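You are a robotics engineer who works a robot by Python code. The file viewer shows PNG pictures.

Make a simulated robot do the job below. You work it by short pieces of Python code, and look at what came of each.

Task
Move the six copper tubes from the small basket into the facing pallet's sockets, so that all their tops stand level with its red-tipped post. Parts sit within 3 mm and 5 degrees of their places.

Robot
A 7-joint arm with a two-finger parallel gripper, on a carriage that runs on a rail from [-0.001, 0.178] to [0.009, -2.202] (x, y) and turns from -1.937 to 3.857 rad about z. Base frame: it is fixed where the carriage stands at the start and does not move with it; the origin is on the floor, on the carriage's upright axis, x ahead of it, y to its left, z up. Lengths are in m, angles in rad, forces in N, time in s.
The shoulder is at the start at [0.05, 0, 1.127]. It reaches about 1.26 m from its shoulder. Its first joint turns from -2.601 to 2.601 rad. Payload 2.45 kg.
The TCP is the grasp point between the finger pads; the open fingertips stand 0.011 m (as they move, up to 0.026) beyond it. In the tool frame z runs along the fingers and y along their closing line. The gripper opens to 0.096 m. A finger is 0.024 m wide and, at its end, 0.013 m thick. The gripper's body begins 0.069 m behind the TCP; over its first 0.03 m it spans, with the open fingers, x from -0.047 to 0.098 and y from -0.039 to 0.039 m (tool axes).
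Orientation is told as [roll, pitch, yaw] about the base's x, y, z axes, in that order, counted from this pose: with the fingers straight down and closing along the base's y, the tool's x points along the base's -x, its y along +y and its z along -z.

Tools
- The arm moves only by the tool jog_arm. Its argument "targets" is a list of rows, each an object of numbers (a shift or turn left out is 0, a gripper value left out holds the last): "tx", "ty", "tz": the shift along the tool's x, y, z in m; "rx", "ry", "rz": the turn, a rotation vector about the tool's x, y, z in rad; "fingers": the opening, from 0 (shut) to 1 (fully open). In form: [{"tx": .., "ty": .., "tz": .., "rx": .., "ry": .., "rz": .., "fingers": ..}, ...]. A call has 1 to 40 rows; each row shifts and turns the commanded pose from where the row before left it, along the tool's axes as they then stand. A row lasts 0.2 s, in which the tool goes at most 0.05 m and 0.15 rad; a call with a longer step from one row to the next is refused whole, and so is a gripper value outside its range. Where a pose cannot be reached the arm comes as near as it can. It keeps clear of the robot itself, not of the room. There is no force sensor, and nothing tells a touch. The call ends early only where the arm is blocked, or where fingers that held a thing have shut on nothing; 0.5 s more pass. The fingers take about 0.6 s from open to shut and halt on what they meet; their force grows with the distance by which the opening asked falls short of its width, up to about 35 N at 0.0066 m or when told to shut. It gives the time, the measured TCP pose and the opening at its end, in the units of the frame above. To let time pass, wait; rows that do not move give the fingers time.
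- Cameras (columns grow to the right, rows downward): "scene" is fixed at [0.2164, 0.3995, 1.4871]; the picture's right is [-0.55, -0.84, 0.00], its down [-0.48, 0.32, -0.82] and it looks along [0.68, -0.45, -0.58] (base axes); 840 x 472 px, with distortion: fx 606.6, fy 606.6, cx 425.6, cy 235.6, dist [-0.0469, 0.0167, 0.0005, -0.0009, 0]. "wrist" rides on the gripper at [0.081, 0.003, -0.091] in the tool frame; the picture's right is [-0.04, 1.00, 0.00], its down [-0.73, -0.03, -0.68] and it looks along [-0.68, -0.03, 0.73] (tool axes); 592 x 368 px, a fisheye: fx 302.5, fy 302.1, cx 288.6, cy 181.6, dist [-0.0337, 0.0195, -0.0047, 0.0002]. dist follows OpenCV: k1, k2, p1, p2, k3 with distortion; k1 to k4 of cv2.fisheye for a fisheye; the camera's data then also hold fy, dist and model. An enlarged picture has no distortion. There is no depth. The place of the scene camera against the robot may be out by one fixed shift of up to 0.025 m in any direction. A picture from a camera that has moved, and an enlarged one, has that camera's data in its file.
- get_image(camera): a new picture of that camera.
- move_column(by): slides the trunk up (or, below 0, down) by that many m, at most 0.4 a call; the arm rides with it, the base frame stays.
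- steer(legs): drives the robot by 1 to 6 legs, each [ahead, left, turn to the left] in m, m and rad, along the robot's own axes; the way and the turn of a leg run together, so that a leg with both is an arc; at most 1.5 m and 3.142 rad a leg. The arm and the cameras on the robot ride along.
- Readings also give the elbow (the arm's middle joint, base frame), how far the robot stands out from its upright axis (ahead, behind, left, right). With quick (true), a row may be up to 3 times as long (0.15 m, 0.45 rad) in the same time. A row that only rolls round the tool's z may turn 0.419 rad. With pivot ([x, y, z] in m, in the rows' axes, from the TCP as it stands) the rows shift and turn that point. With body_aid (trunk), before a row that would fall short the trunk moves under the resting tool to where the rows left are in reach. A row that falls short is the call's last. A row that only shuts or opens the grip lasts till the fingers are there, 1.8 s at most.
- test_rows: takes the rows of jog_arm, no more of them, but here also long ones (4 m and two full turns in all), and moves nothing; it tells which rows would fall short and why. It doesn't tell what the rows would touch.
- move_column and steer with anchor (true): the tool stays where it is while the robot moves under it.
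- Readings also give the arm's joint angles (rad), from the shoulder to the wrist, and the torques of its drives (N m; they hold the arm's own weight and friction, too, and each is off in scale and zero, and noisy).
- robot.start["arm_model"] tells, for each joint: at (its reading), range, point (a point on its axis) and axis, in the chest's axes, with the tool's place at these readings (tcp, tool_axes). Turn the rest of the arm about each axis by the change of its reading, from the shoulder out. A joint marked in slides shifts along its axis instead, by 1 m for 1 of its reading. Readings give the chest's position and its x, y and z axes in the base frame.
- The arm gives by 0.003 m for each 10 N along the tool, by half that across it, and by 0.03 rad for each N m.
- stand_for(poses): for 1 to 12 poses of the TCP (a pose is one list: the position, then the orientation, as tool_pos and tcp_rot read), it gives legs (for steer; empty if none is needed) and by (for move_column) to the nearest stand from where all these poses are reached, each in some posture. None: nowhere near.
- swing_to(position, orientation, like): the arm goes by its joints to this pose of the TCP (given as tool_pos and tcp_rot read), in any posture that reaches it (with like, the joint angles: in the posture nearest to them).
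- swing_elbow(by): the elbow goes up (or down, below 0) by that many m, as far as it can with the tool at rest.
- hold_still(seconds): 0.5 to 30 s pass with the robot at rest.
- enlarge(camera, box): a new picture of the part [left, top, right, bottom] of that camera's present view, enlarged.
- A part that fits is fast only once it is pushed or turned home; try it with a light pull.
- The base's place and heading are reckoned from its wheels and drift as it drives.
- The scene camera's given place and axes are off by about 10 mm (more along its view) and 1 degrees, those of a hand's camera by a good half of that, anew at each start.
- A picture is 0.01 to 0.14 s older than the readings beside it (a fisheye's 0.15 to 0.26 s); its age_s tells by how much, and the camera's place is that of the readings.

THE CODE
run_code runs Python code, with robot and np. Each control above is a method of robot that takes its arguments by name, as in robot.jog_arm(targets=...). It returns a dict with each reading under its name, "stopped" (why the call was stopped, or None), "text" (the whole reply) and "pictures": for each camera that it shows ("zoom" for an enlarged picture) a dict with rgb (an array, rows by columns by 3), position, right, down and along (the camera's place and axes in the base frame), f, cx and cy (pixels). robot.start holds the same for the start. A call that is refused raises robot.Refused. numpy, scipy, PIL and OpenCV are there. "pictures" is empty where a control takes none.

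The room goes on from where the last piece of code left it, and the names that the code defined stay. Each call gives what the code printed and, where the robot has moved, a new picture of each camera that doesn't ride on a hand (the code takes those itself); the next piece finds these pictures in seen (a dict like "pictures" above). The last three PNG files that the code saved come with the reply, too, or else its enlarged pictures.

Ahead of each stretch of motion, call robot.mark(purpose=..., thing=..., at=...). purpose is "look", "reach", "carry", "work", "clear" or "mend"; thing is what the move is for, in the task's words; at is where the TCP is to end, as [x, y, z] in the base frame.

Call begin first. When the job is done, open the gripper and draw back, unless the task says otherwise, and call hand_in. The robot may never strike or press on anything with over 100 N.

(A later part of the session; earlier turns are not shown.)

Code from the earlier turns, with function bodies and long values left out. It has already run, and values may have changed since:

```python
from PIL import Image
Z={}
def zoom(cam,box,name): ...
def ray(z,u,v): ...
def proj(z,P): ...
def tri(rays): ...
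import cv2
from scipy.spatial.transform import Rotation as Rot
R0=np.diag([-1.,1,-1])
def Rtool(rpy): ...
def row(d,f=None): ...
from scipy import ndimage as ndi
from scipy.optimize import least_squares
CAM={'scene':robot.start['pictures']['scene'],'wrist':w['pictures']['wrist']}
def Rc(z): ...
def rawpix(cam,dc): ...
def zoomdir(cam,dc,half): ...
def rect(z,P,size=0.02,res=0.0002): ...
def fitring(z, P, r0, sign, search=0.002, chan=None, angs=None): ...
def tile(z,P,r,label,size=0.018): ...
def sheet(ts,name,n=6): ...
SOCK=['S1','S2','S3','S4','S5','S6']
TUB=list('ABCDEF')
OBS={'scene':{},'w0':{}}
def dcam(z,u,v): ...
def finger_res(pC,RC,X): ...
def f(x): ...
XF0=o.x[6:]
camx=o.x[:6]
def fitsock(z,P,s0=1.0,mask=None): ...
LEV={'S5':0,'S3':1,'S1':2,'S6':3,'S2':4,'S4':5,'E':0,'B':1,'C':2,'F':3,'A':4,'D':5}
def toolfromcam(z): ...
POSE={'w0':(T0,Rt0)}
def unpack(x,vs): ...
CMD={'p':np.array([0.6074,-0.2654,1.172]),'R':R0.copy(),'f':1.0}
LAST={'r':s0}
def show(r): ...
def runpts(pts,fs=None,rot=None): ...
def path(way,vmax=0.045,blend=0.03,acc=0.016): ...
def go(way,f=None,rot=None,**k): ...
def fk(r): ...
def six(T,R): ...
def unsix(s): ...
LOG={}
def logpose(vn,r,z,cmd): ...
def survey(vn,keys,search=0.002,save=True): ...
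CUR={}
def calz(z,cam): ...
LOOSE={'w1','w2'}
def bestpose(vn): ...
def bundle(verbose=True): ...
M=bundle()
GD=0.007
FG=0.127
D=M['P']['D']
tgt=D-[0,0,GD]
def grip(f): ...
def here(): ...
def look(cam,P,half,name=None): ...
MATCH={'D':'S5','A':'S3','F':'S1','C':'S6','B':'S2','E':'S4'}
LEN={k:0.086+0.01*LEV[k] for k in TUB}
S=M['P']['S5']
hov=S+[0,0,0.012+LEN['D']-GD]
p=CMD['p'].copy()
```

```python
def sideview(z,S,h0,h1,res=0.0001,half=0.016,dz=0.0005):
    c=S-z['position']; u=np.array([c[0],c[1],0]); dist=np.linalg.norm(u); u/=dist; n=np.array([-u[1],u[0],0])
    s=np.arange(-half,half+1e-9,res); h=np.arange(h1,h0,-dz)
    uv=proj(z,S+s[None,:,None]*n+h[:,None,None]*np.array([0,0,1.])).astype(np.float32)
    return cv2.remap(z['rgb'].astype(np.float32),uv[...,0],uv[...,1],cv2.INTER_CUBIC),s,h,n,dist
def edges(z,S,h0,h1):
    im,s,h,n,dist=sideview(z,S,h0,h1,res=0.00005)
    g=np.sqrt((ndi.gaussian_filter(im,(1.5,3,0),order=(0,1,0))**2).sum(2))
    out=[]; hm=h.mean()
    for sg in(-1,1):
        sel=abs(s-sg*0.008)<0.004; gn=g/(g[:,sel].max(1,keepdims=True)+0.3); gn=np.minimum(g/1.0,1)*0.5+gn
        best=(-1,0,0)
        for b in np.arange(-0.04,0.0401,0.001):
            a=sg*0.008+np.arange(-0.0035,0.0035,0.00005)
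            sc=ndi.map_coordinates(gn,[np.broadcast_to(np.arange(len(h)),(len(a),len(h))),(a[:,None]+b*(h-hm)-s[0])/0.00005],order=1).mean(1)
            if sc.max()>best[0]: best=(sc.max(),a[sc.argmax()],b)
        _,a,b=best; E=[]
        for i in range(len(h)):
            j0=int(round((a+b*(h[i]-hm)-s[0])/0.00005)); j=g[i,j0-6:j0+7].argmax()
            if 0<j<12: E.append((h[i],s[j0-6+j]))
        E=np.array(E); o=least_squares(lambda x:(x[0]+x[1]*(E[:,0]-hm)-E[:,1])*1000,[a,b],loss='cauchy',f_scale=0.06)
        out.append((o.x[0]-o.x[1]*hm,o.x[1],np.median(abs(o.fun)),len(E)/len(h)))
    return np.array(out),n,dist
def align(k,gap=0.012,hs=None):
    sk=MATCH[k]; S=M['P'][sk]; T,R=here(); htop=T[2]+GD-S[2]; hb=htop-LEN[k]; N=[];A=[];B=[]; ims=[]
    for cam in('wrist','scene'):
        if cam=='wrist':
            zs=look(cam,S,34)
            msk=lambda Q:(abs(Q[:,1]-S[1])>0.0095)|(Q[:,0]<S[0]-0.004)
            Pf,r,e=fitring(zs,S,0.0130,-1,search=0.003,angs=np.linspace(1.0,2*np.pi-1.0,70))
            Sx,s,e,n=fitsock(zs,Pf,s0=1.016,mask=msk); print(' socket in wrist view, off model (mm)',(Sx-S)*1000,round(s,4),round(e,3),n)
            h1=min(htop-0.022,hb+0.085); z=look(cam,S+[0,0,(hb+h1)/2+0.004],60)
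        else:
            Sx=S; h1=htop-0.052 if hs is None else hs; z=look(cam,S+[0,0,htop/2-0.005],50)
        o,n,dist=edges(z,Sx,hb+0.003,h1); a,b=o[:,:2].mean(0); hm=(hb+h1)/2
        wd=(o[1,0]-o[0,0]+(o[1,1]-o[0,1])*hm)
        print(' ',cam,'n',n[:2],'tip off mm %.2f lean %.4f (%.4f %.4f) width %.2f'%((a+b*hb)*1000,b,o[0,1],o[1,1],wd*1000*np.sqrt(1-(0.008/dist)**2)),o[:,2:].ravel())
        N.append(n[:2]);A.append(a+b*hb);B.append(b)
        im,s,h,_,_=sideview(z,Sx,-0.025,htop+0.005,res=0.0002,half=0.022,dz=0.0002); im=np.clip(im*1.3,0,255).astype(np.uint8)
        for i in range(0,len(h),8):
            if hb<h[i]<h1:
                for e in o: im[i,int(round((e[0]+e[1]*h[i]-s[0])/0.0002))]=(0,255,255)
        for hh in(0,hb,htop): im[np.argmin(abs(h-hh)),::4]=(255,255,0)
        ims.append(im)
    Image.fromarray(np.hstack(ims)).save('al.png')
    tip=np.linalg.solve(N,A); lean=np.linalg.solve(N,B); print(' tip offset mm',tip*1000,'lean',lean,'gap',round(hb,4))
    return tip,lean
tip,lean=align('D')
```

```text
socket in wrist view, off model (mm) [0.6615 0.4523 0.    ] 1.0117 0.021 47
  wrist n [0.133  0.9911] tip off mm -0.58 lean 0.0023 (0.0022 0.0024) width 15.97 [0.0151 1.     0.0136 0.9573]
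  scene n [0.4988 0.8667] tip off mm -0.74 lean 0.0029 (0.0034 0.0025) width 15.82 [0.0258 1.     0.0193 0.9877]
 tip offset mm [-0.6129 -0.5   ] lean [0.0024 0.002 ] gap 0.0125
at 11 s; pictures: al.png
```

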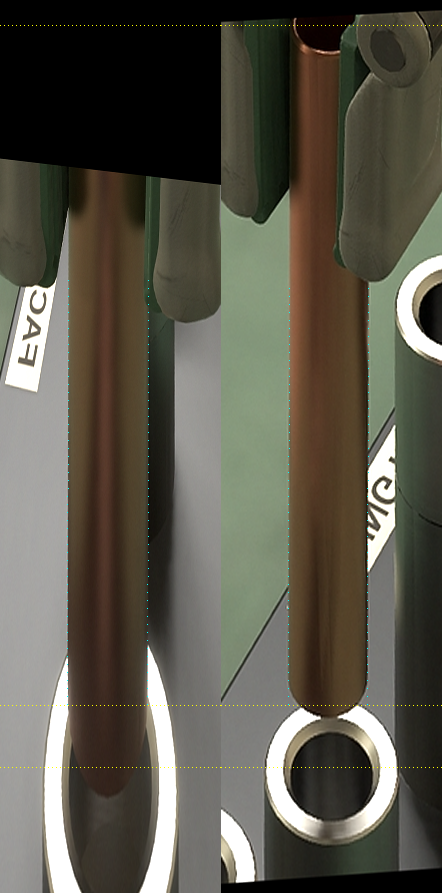

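```python
LEN={k:0.082+0.01*LEV[k] for k in TUB}
p=CMD['p'].copy(); c=p[:2]-tip-lean*0.015; tau0=LAST['r']['joint torques'][1]
r=runpts([np.r_[c,p[2]-d] for d in (0.005,0.012,0.018,0.023,0.028)])
if r['tool_pos'][2]-CMD['p'][2]<0.003 and abs(r['joint torques'][1]-tau0)<4:
    go([np.r_[c,0.9655]],vmax=0.009,acc=0.008)
look('scene',S+[0,0,0.045],65,'h_s');
```

```text
stopped: None t 12.8 pos [0.688, 0.1168, 0.99] rot [0.0, -0.002, -0.002] w 0.0161 cmd [0.6893 0.1164 0.99  ]
  q [-0.182, 1.695, 0.098, 0.098, 0.0, -1.695, 0.182] tau [-0.41, 20.3, 3.9, 2.26, 0.11, 0.02, 0.22] chest [0.0003, 0.0003, 1.1264]
stopped: None t 14.0 pos [0.6882, 0.1163, 0.9662] rot [0.0, -0.002, -0.002] w 0.0161 cmd [0.6893 0.1164 0.9655]
  q [-0.18, 1.656, 0.096, 0.096, 0.0, -1.656, 0.182] tau [0.67, 20.36, 2.72, 1.01, 0.12, -0.04, 0.16] chest [0.0002, 0.0003, 1.1264]
at 14 s; pictures: scene, h_s.png
```

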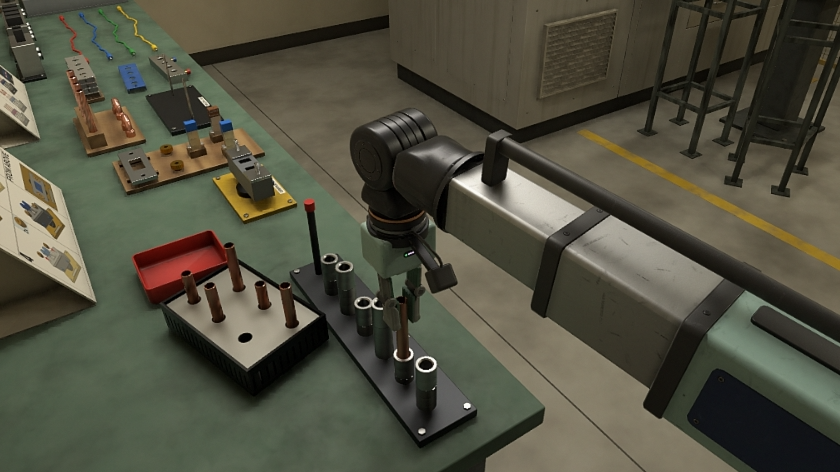

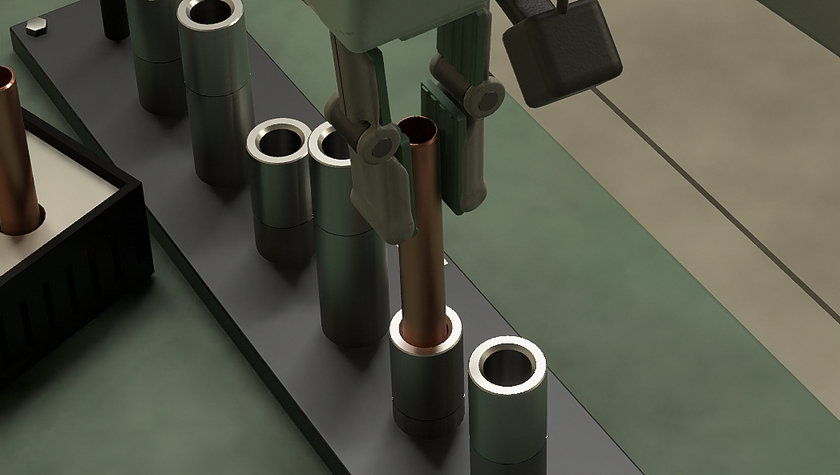

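```python
def tubetop(sk,cam='scene',zg=None,search=0.004):
    S=M['P'][sk]; P=np.r_[S[:2],M['P']['post'][2] if zg is None else zg]
    z=look(cam,P,35 if cam=='scene' else 50); Pf,r,e=fitring(z,P,0.0068,1,chan=0,search=search)
    d=Pf-z['position']; t=((S[:2]-z['position'][:2])@d[:2])/(d[:2]@d[:2]); Q=z['position']+t*d
    print(sk,cam,'top z %.4f (post %.4f) side off %.2f mm r %.2f e %.3f'%(Q[2],M['P']['post'][2],np.linalg.norm(Q[:2]-S[:2])*1000,r*1000,e))
    return Q[2],tile(z,Pf,r,sk+cam)
tubetop('S5')
runpts([CMD['p']-[0,0,0.002]])
show(robot.hold_still(seconds=0.5))
sheet([tubetop('S5')[1],tubetop('S5','wrist')[1]],'fits.png',2)
```

```text
S5 scene top z 0.9727 (post 0.9732) side off 0.70 mm r 6.80 e 0.022
stopped: None t 14.4 pos [0.6881, 0.1162, 0.9661] rot [0.0, -0.002, -0.002] w 0.0161 cmd [0.6893 0.1164 0.9635]
  q [-0.18, 1.655, 0.096, 0.096, 0.0, -1.655, 0.182] tau [-0.35, 16.85, 2.26, 1.47, 0.16, -0.03, 0.21] chest [-0.0001, 0.0002, 1.1265]
stopped: None t 14.9 pos [0.6881, 0.1162, 0.9661] rot [0.0, -0.003, -0.002] w 0.0161 cmd [0.6893 0.1164 0.9635]
  q [-0.18, 1.655, 0.096, 0.096, 0.0, -1.655, 0.182] tau [-0.74, 16.52, 3.02, 1.32, 0.13, -0.24, 0.19] chest [-0.0001, 0.0002, 1.1264]
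S5 scene top z 0.9724 (post 0.9732) side off 0.58 mm r 6.81 e 0.023
S5 wrist top z 0.9726 (post 0.9732) side off 0.77 mm r 6.76 e 0.016
at 15 s; pictures: scene, fits.png
```

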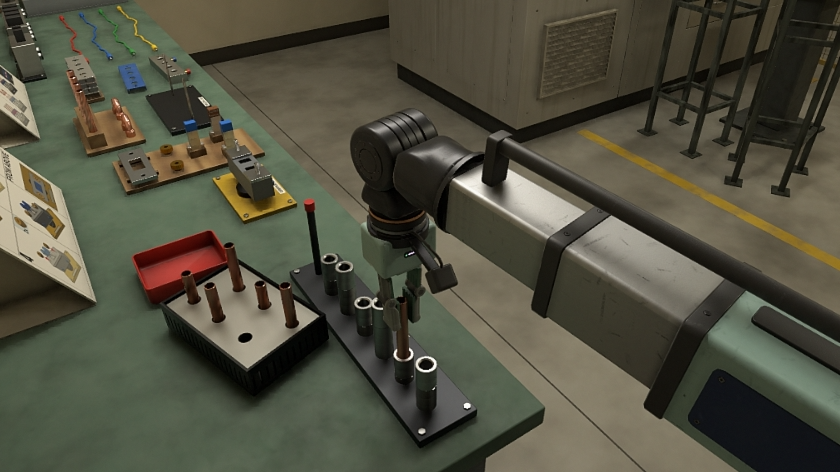

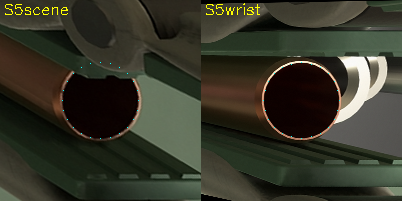

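```python
NAME={'D':'longest copper tube','A':'second longest copper tube','F':'third longest copper tube','C':'third shortest copper tube','B':'second shortest copper tube','E':'shortest copper tube'}
fl=lambda p:[round(float(v),4) for v in p]
def checktube(k):
    P=M['P'][k]; z=look('scene',P,35); Pf,r,e=fitring(z,P,0.0068,1,chan=0,search=0.003); print(k,'shift mm',(Pf-P)*1000,round(e,3)); return np.linalg.norm(Pf-P)
def release_and_pick(prev,k):
    assert checktube(k)<0.001
    p=CMD['p'].copy(); P=M['P'][k]; tgt=P-[0,0,GD]
    robot.mark(purpose='clear',thing=NAME[prev],at=fl([p[0],p[1],1.03]))
    grip(0.42)
    robot.mark(purpose='reach',thing=NAME[k],at=fl(tgt))
    go([[p[0],p[1],1.05],[P[0],P[1],max(P[2]+0.085,1.02)],tgt],blend=0.035,vmax=0.04,acc=0.013)
    r=grip(FG); assert 0.014<r['width']<0.018
def carry(k,zb):
    S=M['P'][MATCH[k]]; p=CMD['p'].copy(); hov=S+[0,0,0.013+LEN[k]-GD]; zc=zb+LEN[k]-GD
    robot.mark(purpose='carry',thing=NAME[k],at=fl([S[0],S[1],0.965]))
    go([[p[0],p[1],zc],[S[0],S[1],max(zc,hov[2]+0.025)],hov],blend=0.04,vmax=0.04,acc=0.013)
    show(robot.hold_still(seconds=0.5))
release_and_pick('D','A'); tubetop('S5')
carry('A',0.948)
tip,lean=align('A')
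```

```text
A shift mm [-0.0351 -0.0291  0.    ] 0.043
stopped: None t 15.7 pos [0.6886, 0.1164, 0.9646] rot [0.0, -0.003, -0.002] w 0.0403 cmd [0.6893 0.1164 0.9635]
  q [-0.18, 1.653, 0.096, 0.096, 0.0, -1.651, 0.182] tau [0.24, 20.98, 2.24, 1.82, 0.12, -0.12, 0.36] chest [0.0002, 0.0003, 1.1263]
stopped: None t 19.2 pos [0.9543, 0.2491, 0.9385] rot [0.0, -0.003, -0.002] w 0.0403 cmd [0.9552 0.2496 0.939 ]
  q [-0.269, 1.6, 0.239, 0.239, 0.0, -1.6, 0.271] tau [0.43, 29.78, 0.39, -0.03, 0.09, 0.04, 0.21] chest [0.0002, 0.0003, 1.1264]
stopped: None t 20.1 pos [0.9543, 0.2491, 0.9385] rot [0.0, -0.003, -0.002] w 0.0161 cmd [0.9552 0.2496 0.939 ]
  q [-0.269, 1.6, 0.239, 0.239, 0.0, -1.6, 0.271] tau [-0.05, 30.9, -0.46, -0.32, 0.04, -0.12, 0.14] chest [0.0002, 0.0003, 1.1264]
S5 scene top z 0.9728 (post 0.9732) side off 0.32 mm r 6.79 e 0.021
stopped: None t 23.0 pos [0.797, 0.1161, 1.0147] rot [0.0, -0.002, -0.002] w 0.0161 cmd [0.7967 0.1164 1.015 ]
  q [-0.155, 1.709, 0.152, 0.152, 0.0, -1.707, 0.155] tau [-0.26, 23.74, 5.14, 3.05, 0.13, 0.02, 0.34] chest [0.0002, 0.0003, 1.1264]
stopped: None t 23.5 pos [0.7969, 0.1163, 1.0147] rot [0.0, -0.003, -0.002] w 0.0161 cmd [0.7967 0.1164 1.015 ]
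  q [-0.155, 1.709, 0.152, 0.152, 0.0, -1.707, 0.155] tau [-0.11, 24.66, 4.43, 3.61, 0.02, -0.12, 0.14] chest [0.0002, 0.0003, 1.1264]
 socket in wrist view, off model (mm) [ 1.0142 -0.1514  0.    ] 1.0173 0.023 49
  wrist n [0.1415 0.9899] tip off mm 0.41 lean 0.0011 (0.0003 0.0020) width 15.77 [0.0113 0.9817 0.0297 0.8841]
  scene n [0.4249 0.9052] tip off mm 0.78 lean 0.0011 (0.0017 0.0006) width 15.81 [0.0185 0.9925 0.04   1.    ]
 tip offset mm [1.3636 0.2235] lean [0.0003 0.0011] gap 0.0129
at 23 s; pictures: scene, al.png
```

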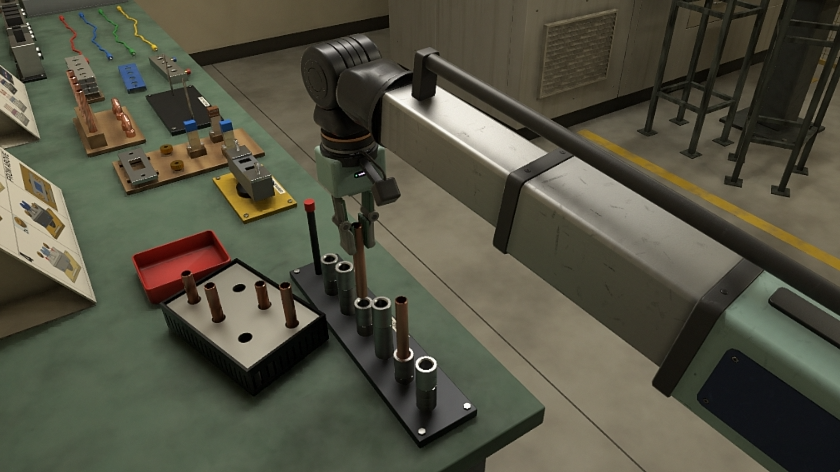

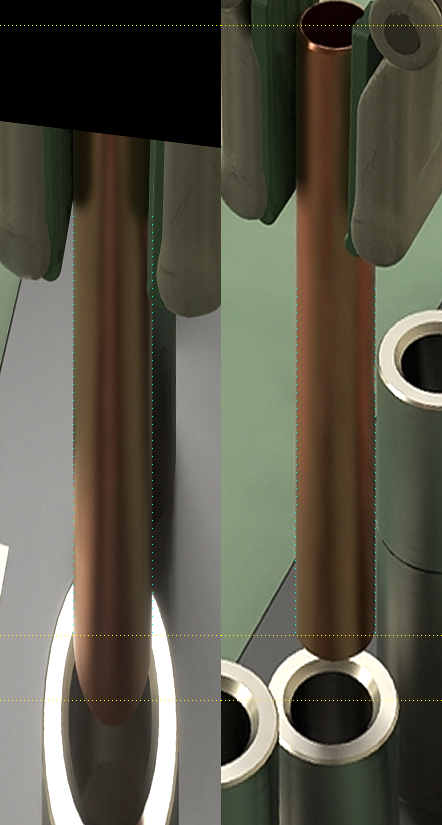

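```python
def insert(k,tip,lean,zend=0.964):
    p=CMD['p'].copy(); c=p[:2]-tip-lean*0.015; tot=p[2]-zend
    ds=[0.004,0.010,0.015,0.020]+list(np.linspace(0.020,tot-0.007,4)[1:])+[tot-0.002,tot]
    r=runpts([np.r_[c,p[2]-d] for d in ds])
    S=M['P'][MATCH[k]]; look('scene',S+[0,0,0.04],55,'h_s'); return tubetop(MATCH[k])[0]
insert('A',tip*[0.85,1],lean)
```

```text
stopped: None t 25.4 pos [0.7958, 0.1169, 0.9653] rot [0.0, -0.003, -0.002] w 0.0161 cmd [0.7955 0.1162 0.964 ]
  q [-0.155, 1.644, 0.148, 0.148, 0.0, -1.642, 0.155] tau [-0.82, 20.75, 1.05, 0.71, 0.18, -0.1, 0.18] chest [0.0001, 0.0003, 1.1264]
S3 scene top z 0.9729 (post 0.9732) side off 0.01 mm r 6.78 e 0.041
at 25 s; pictures: scene, h_s.png
```

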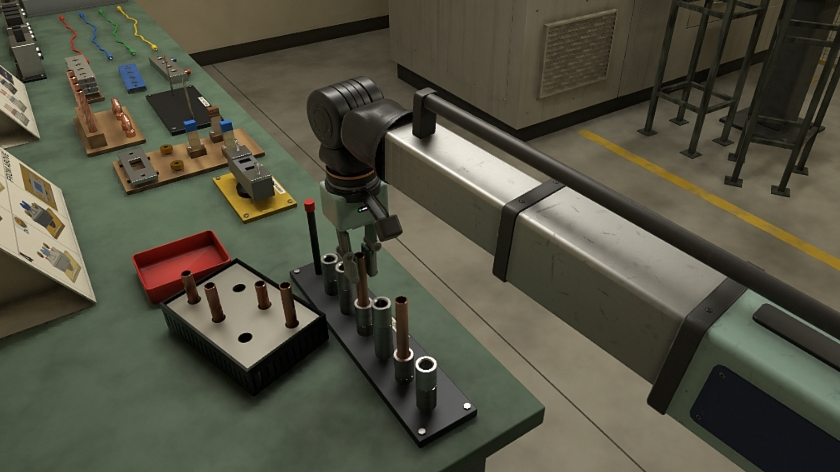

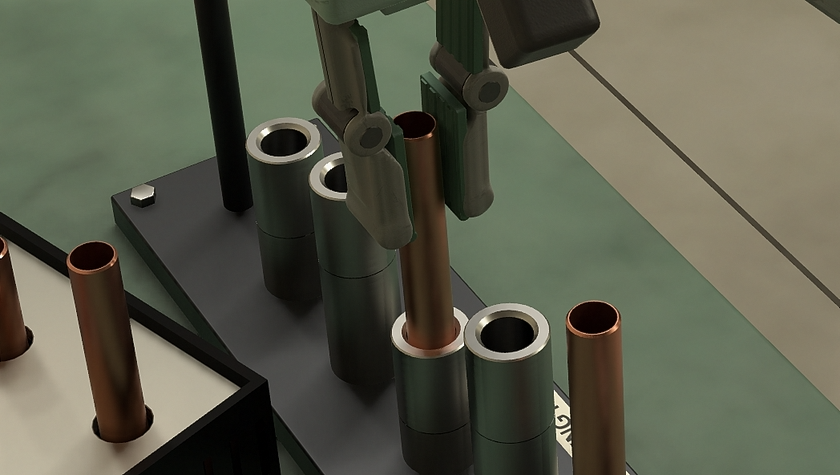

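```python
release_and_pick('A','F')
carry('F',0.94)
tip,lean=align('F')
```

```text
F shift mm [-0.0573  0.01    0.    ] 0.023
stopped: None t 26.2 pos [0.7954, 0.1163, 0.964] rot [0.0, -0.003, -0.002] w 0.0401 cmd [0.7955 0.1162 0.964 ]
  q [-0.155, 1.642, 0.148, 0.148, 0.0, -1.639, 0.155] tau [-0.39, 24.04, 1.87, 0.88, 0.15, -0.11, 0.08] chest [0.0002, 0.0003, 1.1263]
stopped: None t 28.7 pos [0.8371, 0.213, 0.9281] rot [0.0, -0.003, -0.002] w 0.0401 cmd [0.8369 0.2123 0.929 ]
  q [-0.264, 1.593, 0.178, 0.178, 0.0, -1.592, 0.264] tau [0.04, 26.06, -0.25, -0.14, 0.14, 0.16, 0.11] chest [0.0002, 0.0003, 1.1264]
stopped: None t 29.8 pos [0.837, 0.213, 0.9281] rot [0.0, -0.003, -0.002] w 0.016 cmd [0.8369 0.2123 0.929 ]
  q [-0.264, 1.593, 0.178, 0.178, 0.0, -1.592, 0.264] tau [0.01, 26.15, 0.4, 0.06, 0.1, -0.1, 0.07] chest [0.0002, 0.0003, 1.1264]
stopped: None t 32.1 pos [0.9041, 0.1167, 1.0163] rot [0.0, -0.003, -0.002] w 0.016 cmd [0.9047 0.117  1.015 ]
  q [-0.136, 1.693, 0.204, 0.204, 0.0, -1.689, 0.136] tau [0.12, 28.12, 3.91, 2.83, 0.04, 0.09, 0.22] chest [0.0002, 0.0003, 1.1264]
stopped: None t 32.6 pos [0.904, 0.1166, 1.0161] rot [0.0, -0.003, -0.002] w 0.016 cmd [0.9047 0.117  1.015 ]
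  q [-0.136, 1.691, 0.204, 0.204, 0.0, -1.689, 0.136] tau [-0.13, 28.03, 4.19, 3.12, 0.22, -0.13, 0.14] chest [0.0002, 0.0003, 1.1264]
 socket in wrist view, off model (mm) [ 0.849  -0.6235  0.    ] 1.0124 0.022 42
  wrist n [0.144  0.9896] tip off mm -0.18 lean 0.0125 (0.0101 0.0149) width 16.12 [0.015  0.9817 0.0477 0.9573]
  scene n [0.3683 0.9297] tip off mm -0.27 lean 0.0101 (0.0106 0.0097) width 15.85 [0.0154 1.     0.0146 1.    ]
 tip offset mm [-0.4415 -0.116 ] lean [-0.0068  0.0136] gap 0.013
at 33 s; pictures: scene, al.png
```

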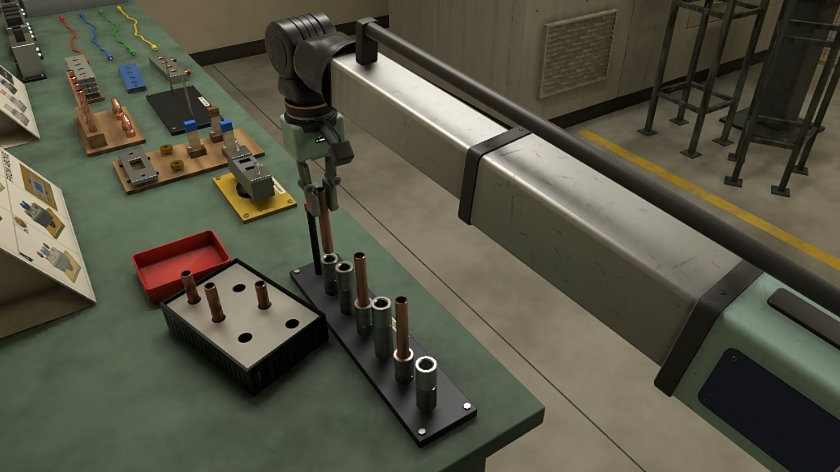

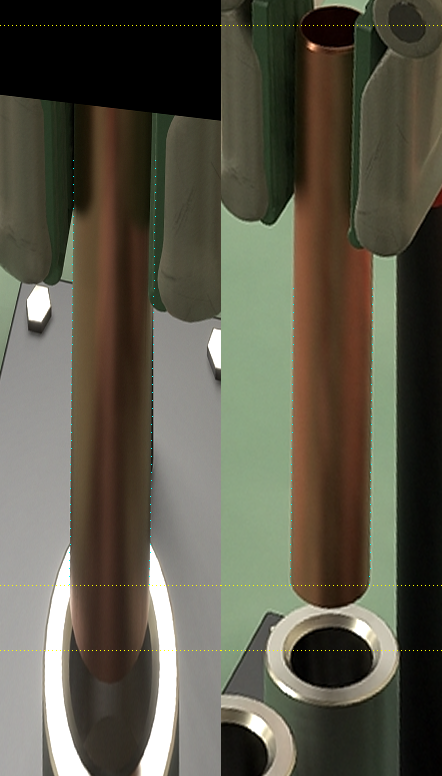

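```python
def runpts(pts,fs=None,rot=None,wts=None):
    rows=[];p=CMD['p'].copy();R=CMD['R'].copy();n=len(pts)
    if wts is None: wts=np.ones(n)/n
    for i,q in enumerate(pts):
        t=R.T@(q-p); r={'tx':float(t[0]),'ty':float(t[1]),'tz':float(t[2])}
        if rot is not None and wts[i]>0:
            rv=R.T@np.asarray(rot)*wts[i]; r.update(rx=float(rv[0]),ry=float(rv[1]),rz=float(rv[2])); R=R@Rot.from_rotvec(rv).as_matrix()
        if fs is not None and fs[i] is not None: r['fingers']=float(fs[i]); CMD['f']=float(fs[i])
        rows.append(r); p=np.array(q,float)
    r=robot.jog_arm(targets=rows); CMD['p']=p; CMD['R']=R; show(r)
    assert r['stopped'] is None, r['text']
    return r
def insert(k,tip,lean,zend=0.964):
    p=CMD['p'].copy(); tot=p[2]-zend; lean=np.asarray(lean,float)
    ds=[0.004,0.010,0.015,0.020]+list(np.linspace(0.020,tot-0.007,4)[1:])+[tot-0.002,tot]
    wts=np.zeros(len(ds)); wts[:2]=0.5; cw=np.cumsum(wts)
    r=runpts([np.r_[p[:2]-tip-lean*(LEN[k]-GD)*c,p[2]-d] for d,c in zip(ds,cw)],rot=[lean[1],-lean[0],0] if lean.any() else None,wts=wts)
    S=M['P'][MATCH[k]]; look('scene',S+[0,0,0.04],55,'h_s'); return tubetop(MATCH[k])[0]
def release_and_pick(prev,k):
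    assert checktube(k)<0.001
    p=CMD['p'].copy(); P=M['P'][k]; tgt=P-[0,0,GD]
    robot.mark(purpose='clear',thing=NAME[prev],at=fl([p[0],p[1],1.03]))
    grip(0.42)
    robot.mark(purpose='reach',thing=NAME[k],at=fl(tgt))
    rv=Rot.from_matrix(R0@CMD['R'].T).as_rotvec()
    go([[p[0],p[1],1.05],[P[0],P[1],max(P[2]+0.085,1.02)],tgt],blend=0.035,vmax=0.04,acc=0.013,rot=rv if np.linalg.norm(rv)>1e-5 else None)
    r=grip(FG); assert 0.014<r['width']<0.018
insert('F',np.array([-0.45,-0.08]),[0,0.0105])
```

```text
Traceback (most recent call last):
  File "code25", line 28, in <module>
    insert('F',np.array([-0.45,-0.08]),[0,0.0105])
    ~~~~~~^^^^^^^^^^^^^^^^^^^^^^^^^^^^^^^^^^^^^^^^
  File "code25", line 17, in insert
    r=runpts([np.r_[p[:2]-tip-lean*(LEN[k]-GD)*c,p[2]-d] for d,c in zip(ds,cw)],rot=[lean[1],-lean[0],0] if lean.any() else None,wts=wts)
  File "code25", line 10, in runpts
    r=robot.jog_arm(targets=rows); CMD['p']=p; CMD['R']=R; show(r)
Refused: row 1 steps farther than a row can; nothing moved
at 33 s; pictures: scene
```

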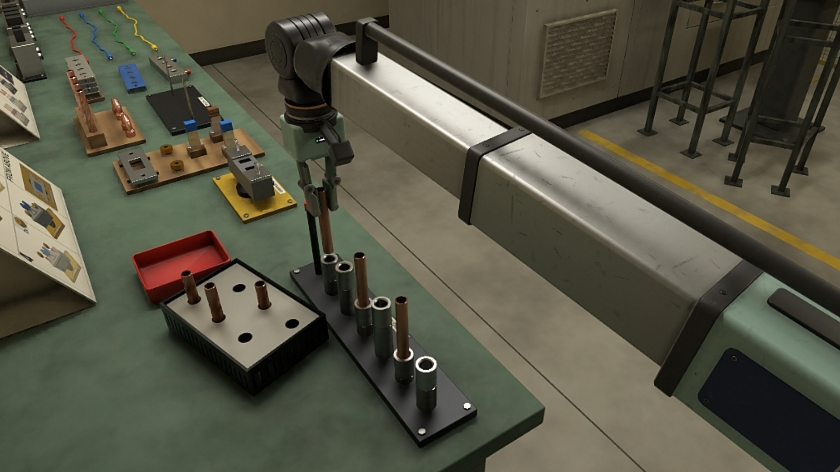

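```python
_insert=insert
def insert(k,tip,lean,zend=0.964):
    assert np.linalg.norm(tip)<0.004 and np.linalg.norm(lean)<0.04
    return _insert(k,np.asarray(tip,float),lean,zend)
insert('F',np.array([-0.45,-0.08])/1000,[0,0.0105])
```

```text
stopped: None t 34.6 pos [0.9052, 0.1165, 0.9661] rot [0.012, -0.001, -0.001] w 0.016 cmd [0.9051 0.116  0.964 ]
  q [-0.133, 1.635, 0.202, 0.202, 0.012, -1.632, 0.133] tau [-0.4, 25.4, 1.19, 1.3, 0.15, -0.02, 0.2] chest [-0.0001, 0.0003, 1.1265]
S1 scene top z 0.9730 (post 0.9732) side off 0.19 mm r 6.78 e 0.049
at 35 s; pictures: scene, h_s.png
```

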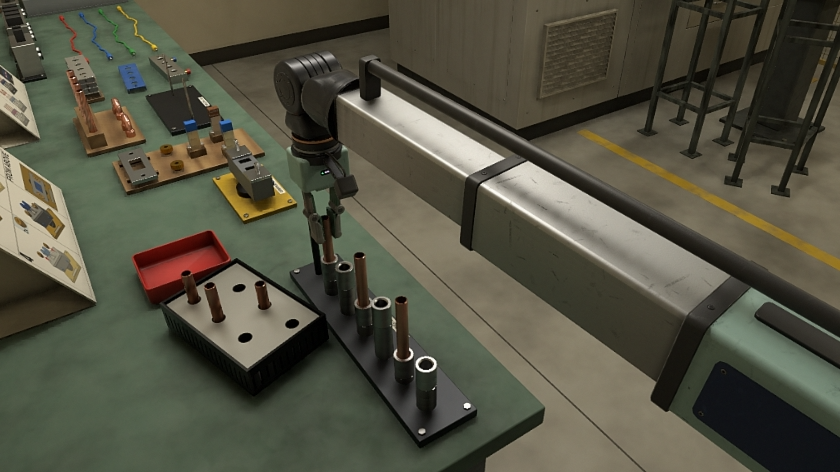

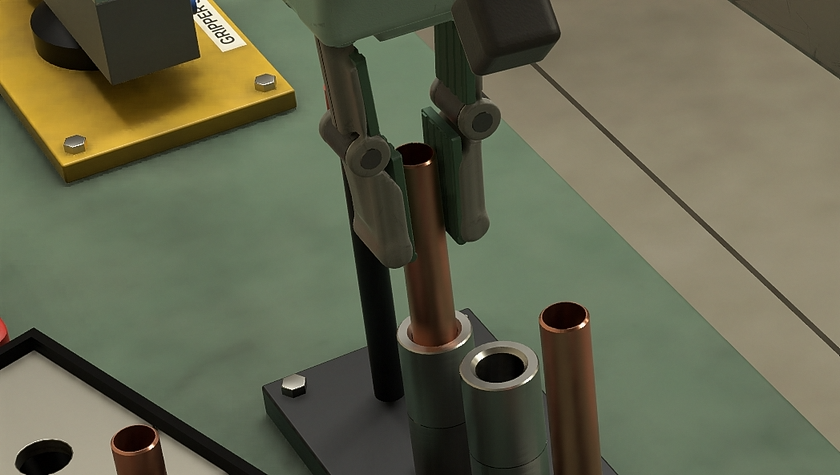

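```python
def carry(k,zb,via=None):
    S=M['P'][MATCH[k]]; p=CMD['p'].copy(); hov=S+[0,0,0.013+LEN[k]-GD]; zc=zb+LEN[k]-GD; z2=max(zc,hov[2]+0.025)
    robot.mark(purpose='carry',thing=NAME[k],at=fl([S[0],S[1],0.965]))
    go([[p[0],p[1],zc]]+([[via[0],via[1],z2]] if via else [])+[[S[0],S[1],z2],hov],blend=0.04,vmax=0.04,acc=0.013)
    show(robot.hold_still(seconds=0.5))
release_and_pick('F','C')
carry('C',0.935,via=(0.675,0.185))
tip,lean=align('C')
```

```text
C shift mm [-0.1129 -0.0413  0.    ] 0.03
stopped: None t 35.4 pos [0.9039, 0.1164, 0.9639] rot [0.012, -0.003, -0.001] w 0.04 cmd [0.9051 0.116  0.964 ]
  q [-0.133, 1.634, 0.202, 0.202, 0.012, -1.63, 0.133] tau [-0.44, 27.99, 1.74, 1.07, 0.25, -0.13, 0.29] chest [0.0002, 0.0003, 1.1264]
stopped: None t 38.3 pos [0.906, 0.2975, 0.9176] rot [-0.002, -0.004, 0.0] w 0.04 cmd [0.9067 0.2972 0.919 ]
  q [-0.335, 1.58, 0.223, 0.223, -0.002, -1.578, 0.335] tau [0.35, 28.58, -0.72, -0.57, 0.24, -0.08, 0.18] chest [0.0002, 0.0003, 1.1264]
stopped: None t 39.1 pos [0.906, 0.2975, 0.9174] rot [-0.002, -0.004, 0.0] w 0.016 cmd [0.9067 0.2972 0.919 ]
  q [-0.335, 1.58, 0.223, 0.223, -0.002, -1.578, 0.335] tau [-0.74, 30.24, -0.23, -0.51, 0.16, -0.11, 0.1] chest [0.0002, 0.0003, 1.1264]
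stopped: None t 42.6 pos [0.634, 0.1161, 1.0146] rot [-0.002, -0.002, 0.0] w 0.016 cmd [0.6347 0.1156 1.015 ]
  q [-0.197, 1.744, 0.072, 0.072, -0.002, -1.742, 0.197] tau [-0.47, 17.94, 5.56, 4.28, 0.11, 0.05, 0.2] chest [0.0002, 0.0003, 1.1264]
stopped: None t 43.1 pos [0.634, 0.1161, 1.0147] rot [-0.002, -0.004, 0.0] w 0.016 cmd [0.6347 0.1156 1.015 ]
  q [-0.197, 1.744, 0.072, 0.072, -0.002, -1.742, 0.197] tau [-0.34, 19.43, 5.94, 4.17, 0.0, -0.15, 0.23] chest [0.0002, 0.0003, 1.1264]
 socket in wrist view, off model (mm) [ 0.6478 -0.3691  0.    ] 1.0149 0.024 46
  wrist n [0.1474 0.9891] tip off mm 0.74 lean 0.0013 (0.0009 0.0018) width 15.80 [0.0139 0.9806 0.0286 0.8194]
  scene n [0.5441 0.839 ] tip off mm 0.91 lean 0.0020 (0.0024 0.0016) width 15.82 [0.011  1.     0.0227 0.9895]
 tip offset mm [0.6727 0.6474] lean [0.002  0.0011] gap 0.0127
at 43 s; pictures: scene, al.png
```

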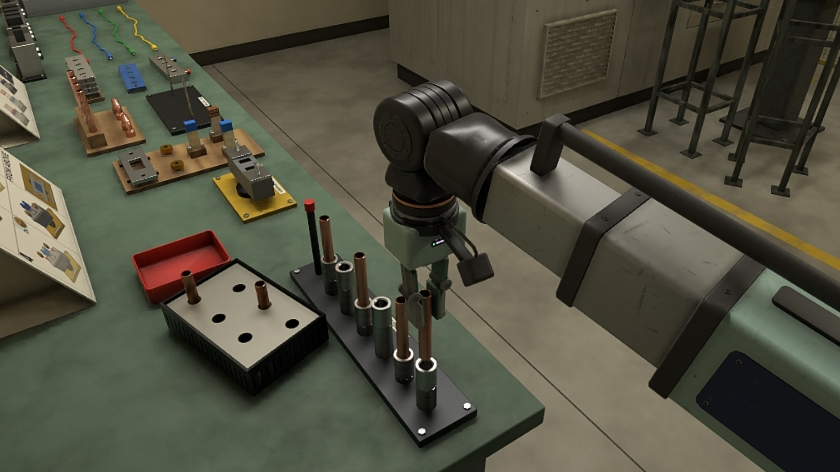

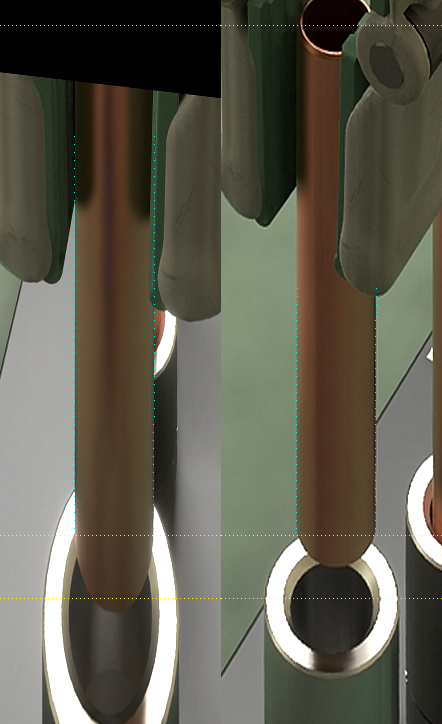

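```python
insert('C',tip,[0,0],zend=0.9635)
```

```text
stopped: None t 45.1 pos [0.634, 0.1165, 0.9647] rot [0.0, -0.006, 0.0] w 0.016 cmd [0.6341 0.115  0.9635]
  q [-0.195, 1.662, 0.068, 0.068, -0.002, -1.658, 0.195] tau [-0.18, 14.59, 1.75, 1.3, 0.07, -0.08, 0.19] chest [-0.0002, 0.0002, 1.1265]
S6 scene top z 0.9731 (post 0.9732) side off 0.15 mm r 6.77 e 0.022
at 45 s; pictures: scene, h_s.png
```

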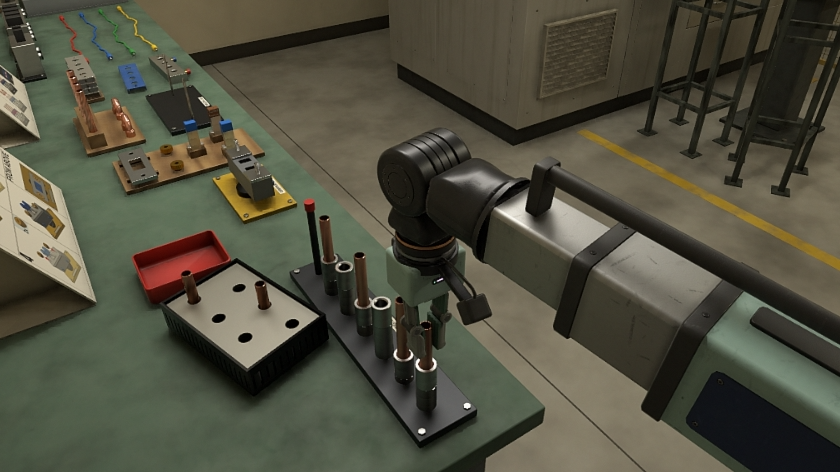

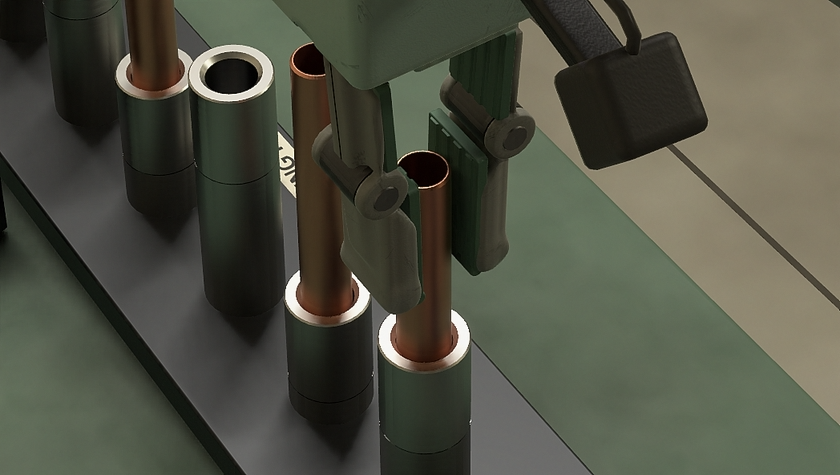

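```python
release_and_pick('C','B')
carry('B',0.94)
tip,lean=align('B')
```

```text
B shift mm [0.0357 0.0403 0.    ] 0.022
stopped: None t 45.8 pos [0.6343, 0.1159, 0.9633] rot [0.004, 0.002, 0.001] w 0.0399 cmd [0.6341 0.115  0.9635]
  q [-0.194, 1.66, 0.068, 0.068, 0.005, -1.66, 0.194] tau [0.18, 18.81, 2.83, 2.47, 0.12, -0.16, 0.22] chest [0.0003, 0.0003, 1.1263]
stopped: None t 49.6 pos [0.9662, 0.317, 0.9093] rot [0.004, 0.002, 0.001] w 0.0399 cmd [0.9658 0.3158 0.909 ]
  q [-0.332, 1.569, 0.255, 0.255, 0.005, -1.571, 0.332] tau [-0.45, 31.69, -1.08, -0.79, 0.18, -0.07, 0.1] chest [0.0003, 0.0003, 1.1264]
stopped: None t 50.5 pos [0.965, 0.3162, 0.9085] rot [0.004, 0.002, 0.001] w 0.0161 cmd [0.9658 0.3158 0.909 ]
  q [-0.332, 1.569, 0.255, 0.255, 0.005, -1.569, 0.332] tau [-0.28, 31.3, -0.6, -0.49, 0.07, -0.08, 0.13] chest [0.0002, 0.0003, 1.1264]
stopped: None t 53.5 pos [0.8502, 0.1192, 1.0142] rot [0.004, 0.002, 0.001] w 0.0161 cmd [0.8507 0.1167 1.015 ]
  q [-0.143, 1.698, 0.178, 0.178, 0.003, -1.7, 0.145] tau [-0.42, 26.19, 4.44, 3.33, 0.2, -0.09, 0.22] chest [0.0003, 0.0003, 1.1264]
stopped: None t 54.0 pos [0.85, 0.1192, 1.0143] rot [0.004, 0.002, 0.001] w 0.0161 cmd [0.8507 0.1167 1.015 ]
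  q [-0.143, 1.698, 0.178, 0.178, 0.003, -1.7, 0.145] tau [-0.17, 26.17, 3.99, 2.83, 0.17, -0.06, 0.23] chest [0.0002, 0.0003, 1.1264]
 socket in wrist view, off model (mm) [0.9933 0.0775 0.    ] 1.0179 0.023 48
  wrist n [0.1418 0.9899] tip off mm -0.14 lean 0.0147 (0.0108 0.0186) width 16.05 [0.0154 0.9701 0.035  0.9701]
  scene n [0.3948 0.9188] tip off mm -0.00 lean 0.0092 (0.0107 0.0077) width 15.83 [0.0148 1.     0.0213 0.88  ]
 tip offset mm [ 0.4798 -0.2091] lean [-0.0169  0.0173] gap 0.0124
at 54 s; pictures: scene, al.png
```

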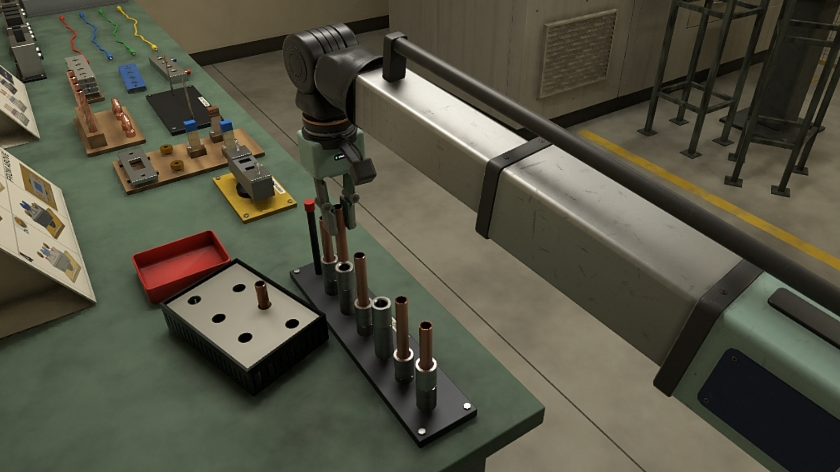

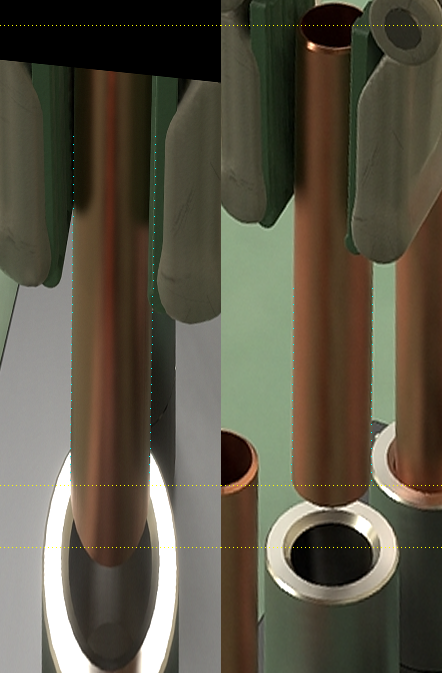

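```python
insert('B',np.array([0.3,-0.15])/1000,[0,0.0105],zend=0.9638)
```

```text
stopped: None t 56.2 pos [0.8493, 0.1165, 0.9657] rot [0.01, -0.004, 0.0] w 0.0161 cmd [0.8504 0.116  0.9638]
  q [-0.141, 1.639, 0.175, 0.175, 0.01, -1.634, 0.143] tau [-0.43, 22.48, 1.5, 0.36, 0.23, -0.14, 0.1] chest [-0.0001, 0.0003, 1.1265]
S2 scene top z 0.9725 (post 0.9732) side off 0.16 mm r 6.78 e 0.038
at 56 s; pictures: scene, h_s.png
```

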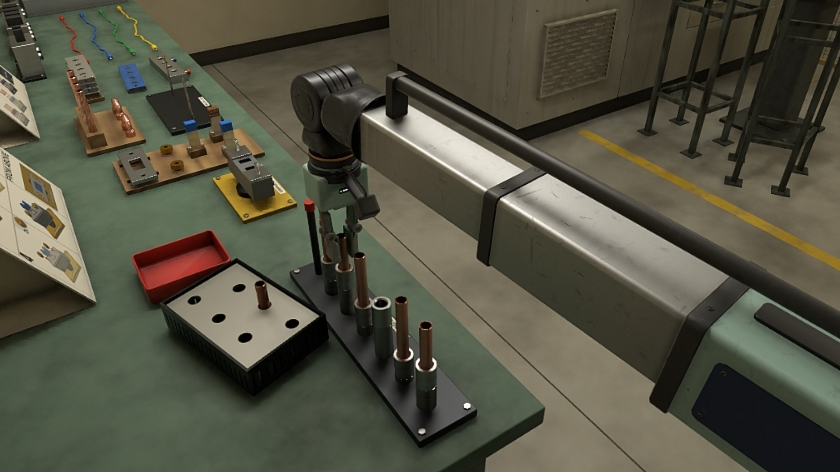

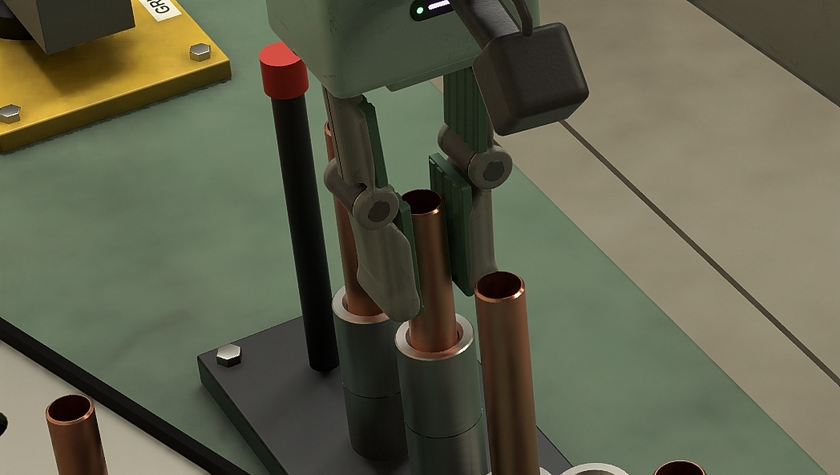

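```python
def withpose(z,v):
    z=dict(z); o,R=M[v]; z.update(position=o,right=R[:,0],down=R[:,1],along=R[:,2]); return z
a=withpose(Z['s_tubes'],'scene'); b=withpose(Z['w0_tubes'],'w0')
c1=tri([ray(a,697,307),ray(b,97,216)]); c2=tri([ray(a,378,104),ray(b,31,429)]); print(c1,c2)
print('insert',tri([ray(a,475,274),ray(b,127,301)]))
E=M['P']['E']; d=(c2[0]-c1[0])[:2]; d/=np.linalg.norm(d); v=(E-c1[0])[:2]; print('dist to rim',abs(d[0]*v[1]-d[1]*v[0]))
```

```text
(array([0.8212, 0.1664, 0.8701]), [np.float64(0.00011945085699835109), np.float64(0.0001194508569981628)]) (array([1.0168, 0.2283, 0.8718]), [np.float64(8.64652359013009e-05), np.float64(8.646523590102648e-05)])
insert (array([0.8953, 0.2313, 0.8643]), [np.float64(0.0002882336211172645), np.float64(0.0002882336211169949)])
dist to rim 0.03899205573379649
at 56 s; pictures: none, as the robot has not moved
```

```python
GD=0.004; k='E'
assert checktube(k)<0.001
p=CMD['p'].copy(); P=M['P'][k]; tgt=P-[0,0,GD]
robot.mark(purpose='clear',thing=NAME['B'],at=fl([p[0],p[1],1.03]))
grip(0.36)
robot.mark(purpose='reach',thing=NAME[k],at=fl(tgt))
go([[p[0],p[1],1.05],[P[0],P[1],1.015],tgt],blend=0.035,vmax=0.04,acc=0.013,rot=Rot.from_matrix(R0@CMD['R'].T).as_rotvec())
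r=grip(FG); assert 0.014<r['width']<0.018
carry('E',0.93,via=(0.772,0.185))
tip,lean=align('E',hs=0.043)
```

```text
E shift mm [-0.055  -0.0095  0.    ] 0.023
stopped: None t 57.0 pos [0.8499, 0.116, 0.9642] rot [0.01, -0.004, 0.0] w 0.0349 cmd [0.8504 0.116  0.9638]
  q [-0.141, 1.637, 0.175, 0.175, 0.01, -1.63, 0.143] tau [-0.3, 26.1, 2.65, 1.76, 0.12, -0.16, 0.15] chest [0.0002, 0.0003, 1.1264]
stopped: None t 59.7 pos [0.8953, 0.232, 0.902] rot [0.005, -0.001, 0.0] w 0.0349 cmd [0.8961 0.231  0.902 ]
  q [-0.267, 1.56, 0.208, 0.208, 0.003, -1.56, 0.267] tau [0.35, 27.46, -0.6, -0.94, -0.02, -0.14, 0.28] chest [0.0002, 0.0003, 1.1264]
stopped: None t 60.5 pos [0.8953, 0.2321, 0.9018] rot [0.005, -0.001, 0.0] w 0.016 cmd [0.8961 0.231  0.902 ]
  q [-0.267, 1.56, 0.208, 0.208, 0.005, -1.559, 0.267] tau [-0.06, 28.64, -1.25, -1.18, 0.05, -0.07, 0.12] chest [0.0002, 0.0003, 1.1264]
stopped: None t 63.2 pos [0.7419, 0.1159, 1.0162] rot [0.001, 0.001, 0.0] w 0.016 cmd [0.7427 0.1162 1.018 ]
  q [-0.166, 1.721, 0.126, 0.126, 0.0, -1.723, 0.166] tau [-0.13, 21.7, 5.73, 3.71, 0.02, -0.1, 0.26] chest [0.0002, 0.0003, 1.1264]
stopped: None t 63.7 pos [0.7418, 0.116, 1.0162] rot [0.001, 0.001, 0.0] w 0.016 cmd [0.7427 0.1162 1.018 ]
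  q [-0.166, 1.721, 0.126, 0.126, 0.0, -1.723, 0.168] tau [-0.59, 22.54, 5.49, 4.3, 0.16, -0.15, 0.21] chest [0.0002, 0.0003, 1.1264]
 socket in wrist view, off model (mm) [ 1.2404 -0.1098  0.    ] 1.0171 0.021 48
  wrist n [0.142  0.9899] tip off mm -0.43 lean 0.0169 (0.0117 0.0220) width 15.92 [0.018  0.9391 0.033  0.9391]
  scene n [0.4593 0.8883] tip off mm -0.16 lean 0.0123 (0.0124 0.0122) width 15.79 [0.0143 1.     0.0122 1.    ]
 tip offset mm [ 0.668  -0.5288] lean [-0.0086  0.0183] gap 0.0122
at 64 s; pictures: scene, al.png
```

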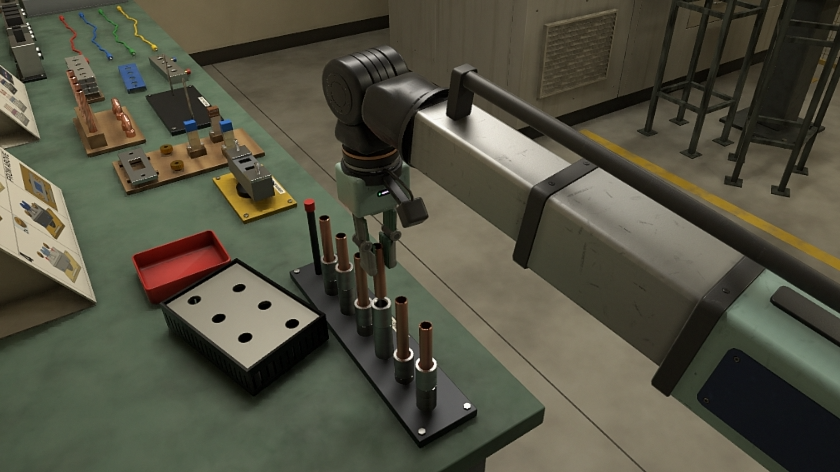

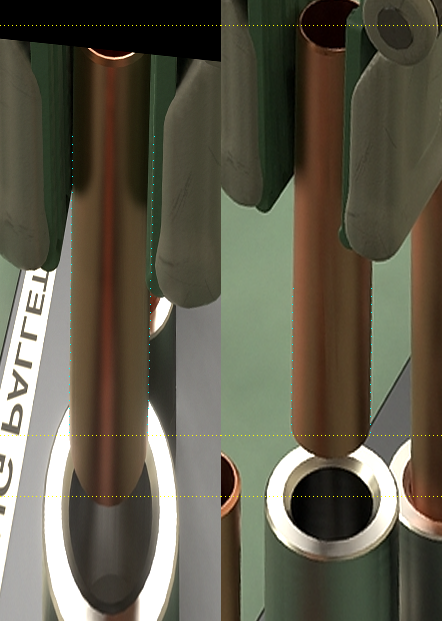

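```python
insert('E',np.array([0.45,-0.42])/1000,[0,0.012],zend=0.967)
```

```text
stopped: None t 65.7 pos [0.7414, 0.116, 0.9686] rot [0.011, 0.001, -0.001] w 0.016 cmd [0.7423 0.1157 0.967 ]
  q [-0.162, 1.653, 0.122, 0.122, 0.012, -1.653, 0.164] tau [-0.36, 19.12, 1.82, 1.47, 0.27, -0.02, 0.23] chest [-0.0001, 0.0002, 1.1265]
S4 scene top z 0.9727 (post 0.9732) side off 0.27 mm r 6.76 e 0.027
at 66 s; pictures: scene, h_s.png
```

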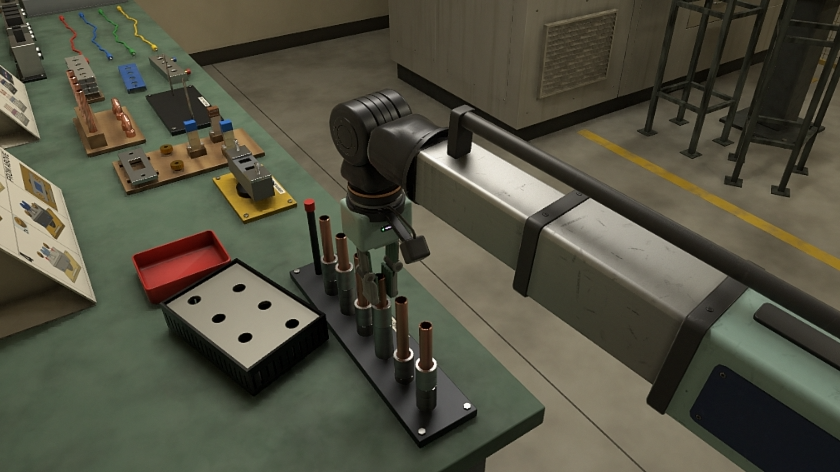

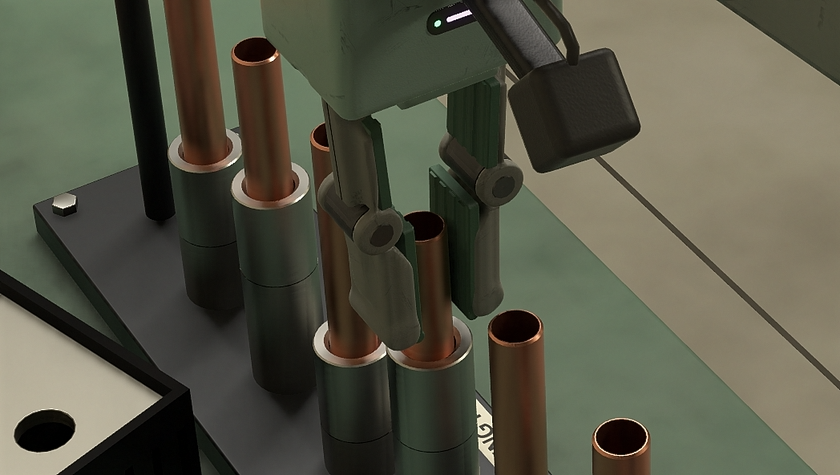

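```python
p=CMD['p'].copy(); end=[0.70,0.04,1.14]
robot.mark(purpose='clear',thing=NAME['E'],at=end)
grip(0.42)
go([[p[0],p[1],1.07],end],f=1.0,blend=0.04,vmax=0.04,acc=0.013,rot=Rot.from_matrix(R0@CMD['R'].T).as_rotvec())
sheet([tubetop(s)[1] for s in SOCK],'fits.png')
zoom('scene',[140,180,500,460],'final');
```

```text
stopped: None t 66.5 pos [0.7415, 0.1159, 0.9652] rot [0.014, 0.002, -0.001] w 0.0401 cmd [0.7423 0.1157 0.967 ]
  q [-0.162, 1.651, 0.122, 0.122, 0.014, -1.649, 0.164] tau [0.14, 22.55, 2.39, 1.86, 0.13, -0.05, 0.18] chest [0.0003, 0.0003, 1.1263]
stopped: None t 68.9 pos [0.6995, 0.0408, 1.1392] rot [-0.003, -0.002, 0.001] w 0.0955 cmd [0.7  0.04 1.14]
  q [-0.065, 1.908, 0.115, 0.115, -0.003, -1.908, 0.063] tau [-0.53, 20.17, 12.42, 9.43, 0.03, -0.23, 0.18] chest [0.0002, 0.0003, 1.1264]
S1 scene top z 0.9729 (post 0.9732) side off 0.02 mm r 6.83 e 0.023
S2 scene top z 0.9728 (post 0.9732) side off 0.23 mm r 6.81 e 0.021
S3 scene top z 0.9726 (post 0.9732) side off 0.07 mm r 6.81 e 0.021
S4 scene top z 0.9726 (post 0.9732) side off 0.28 mm r 6.80 e 0.024
S5 scene top z 0.9728 (post 0.9732) side off 0.32 mm r 6.79 e 0.020
S6 scene top z 0.9732 (post 0.9732) side off 0.06 mm r 6.80 e 0.020
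final {'position': array([0.2164, 0.3995, 1.4871]), 'right': array([-0.5478, -0.8366,  0.    ]), 'down': array([-0.4828,  0.3161, -0.8167]), 'along': array([ 0.6832, -0.4474, -0.5771]), 'f': 1014.9, 'cx': 599.2, 'cy': 94.0, 'age_s': 0.096} (475, 840, 3)
at 69 s; pictures: scene, fits.png, final.png
```

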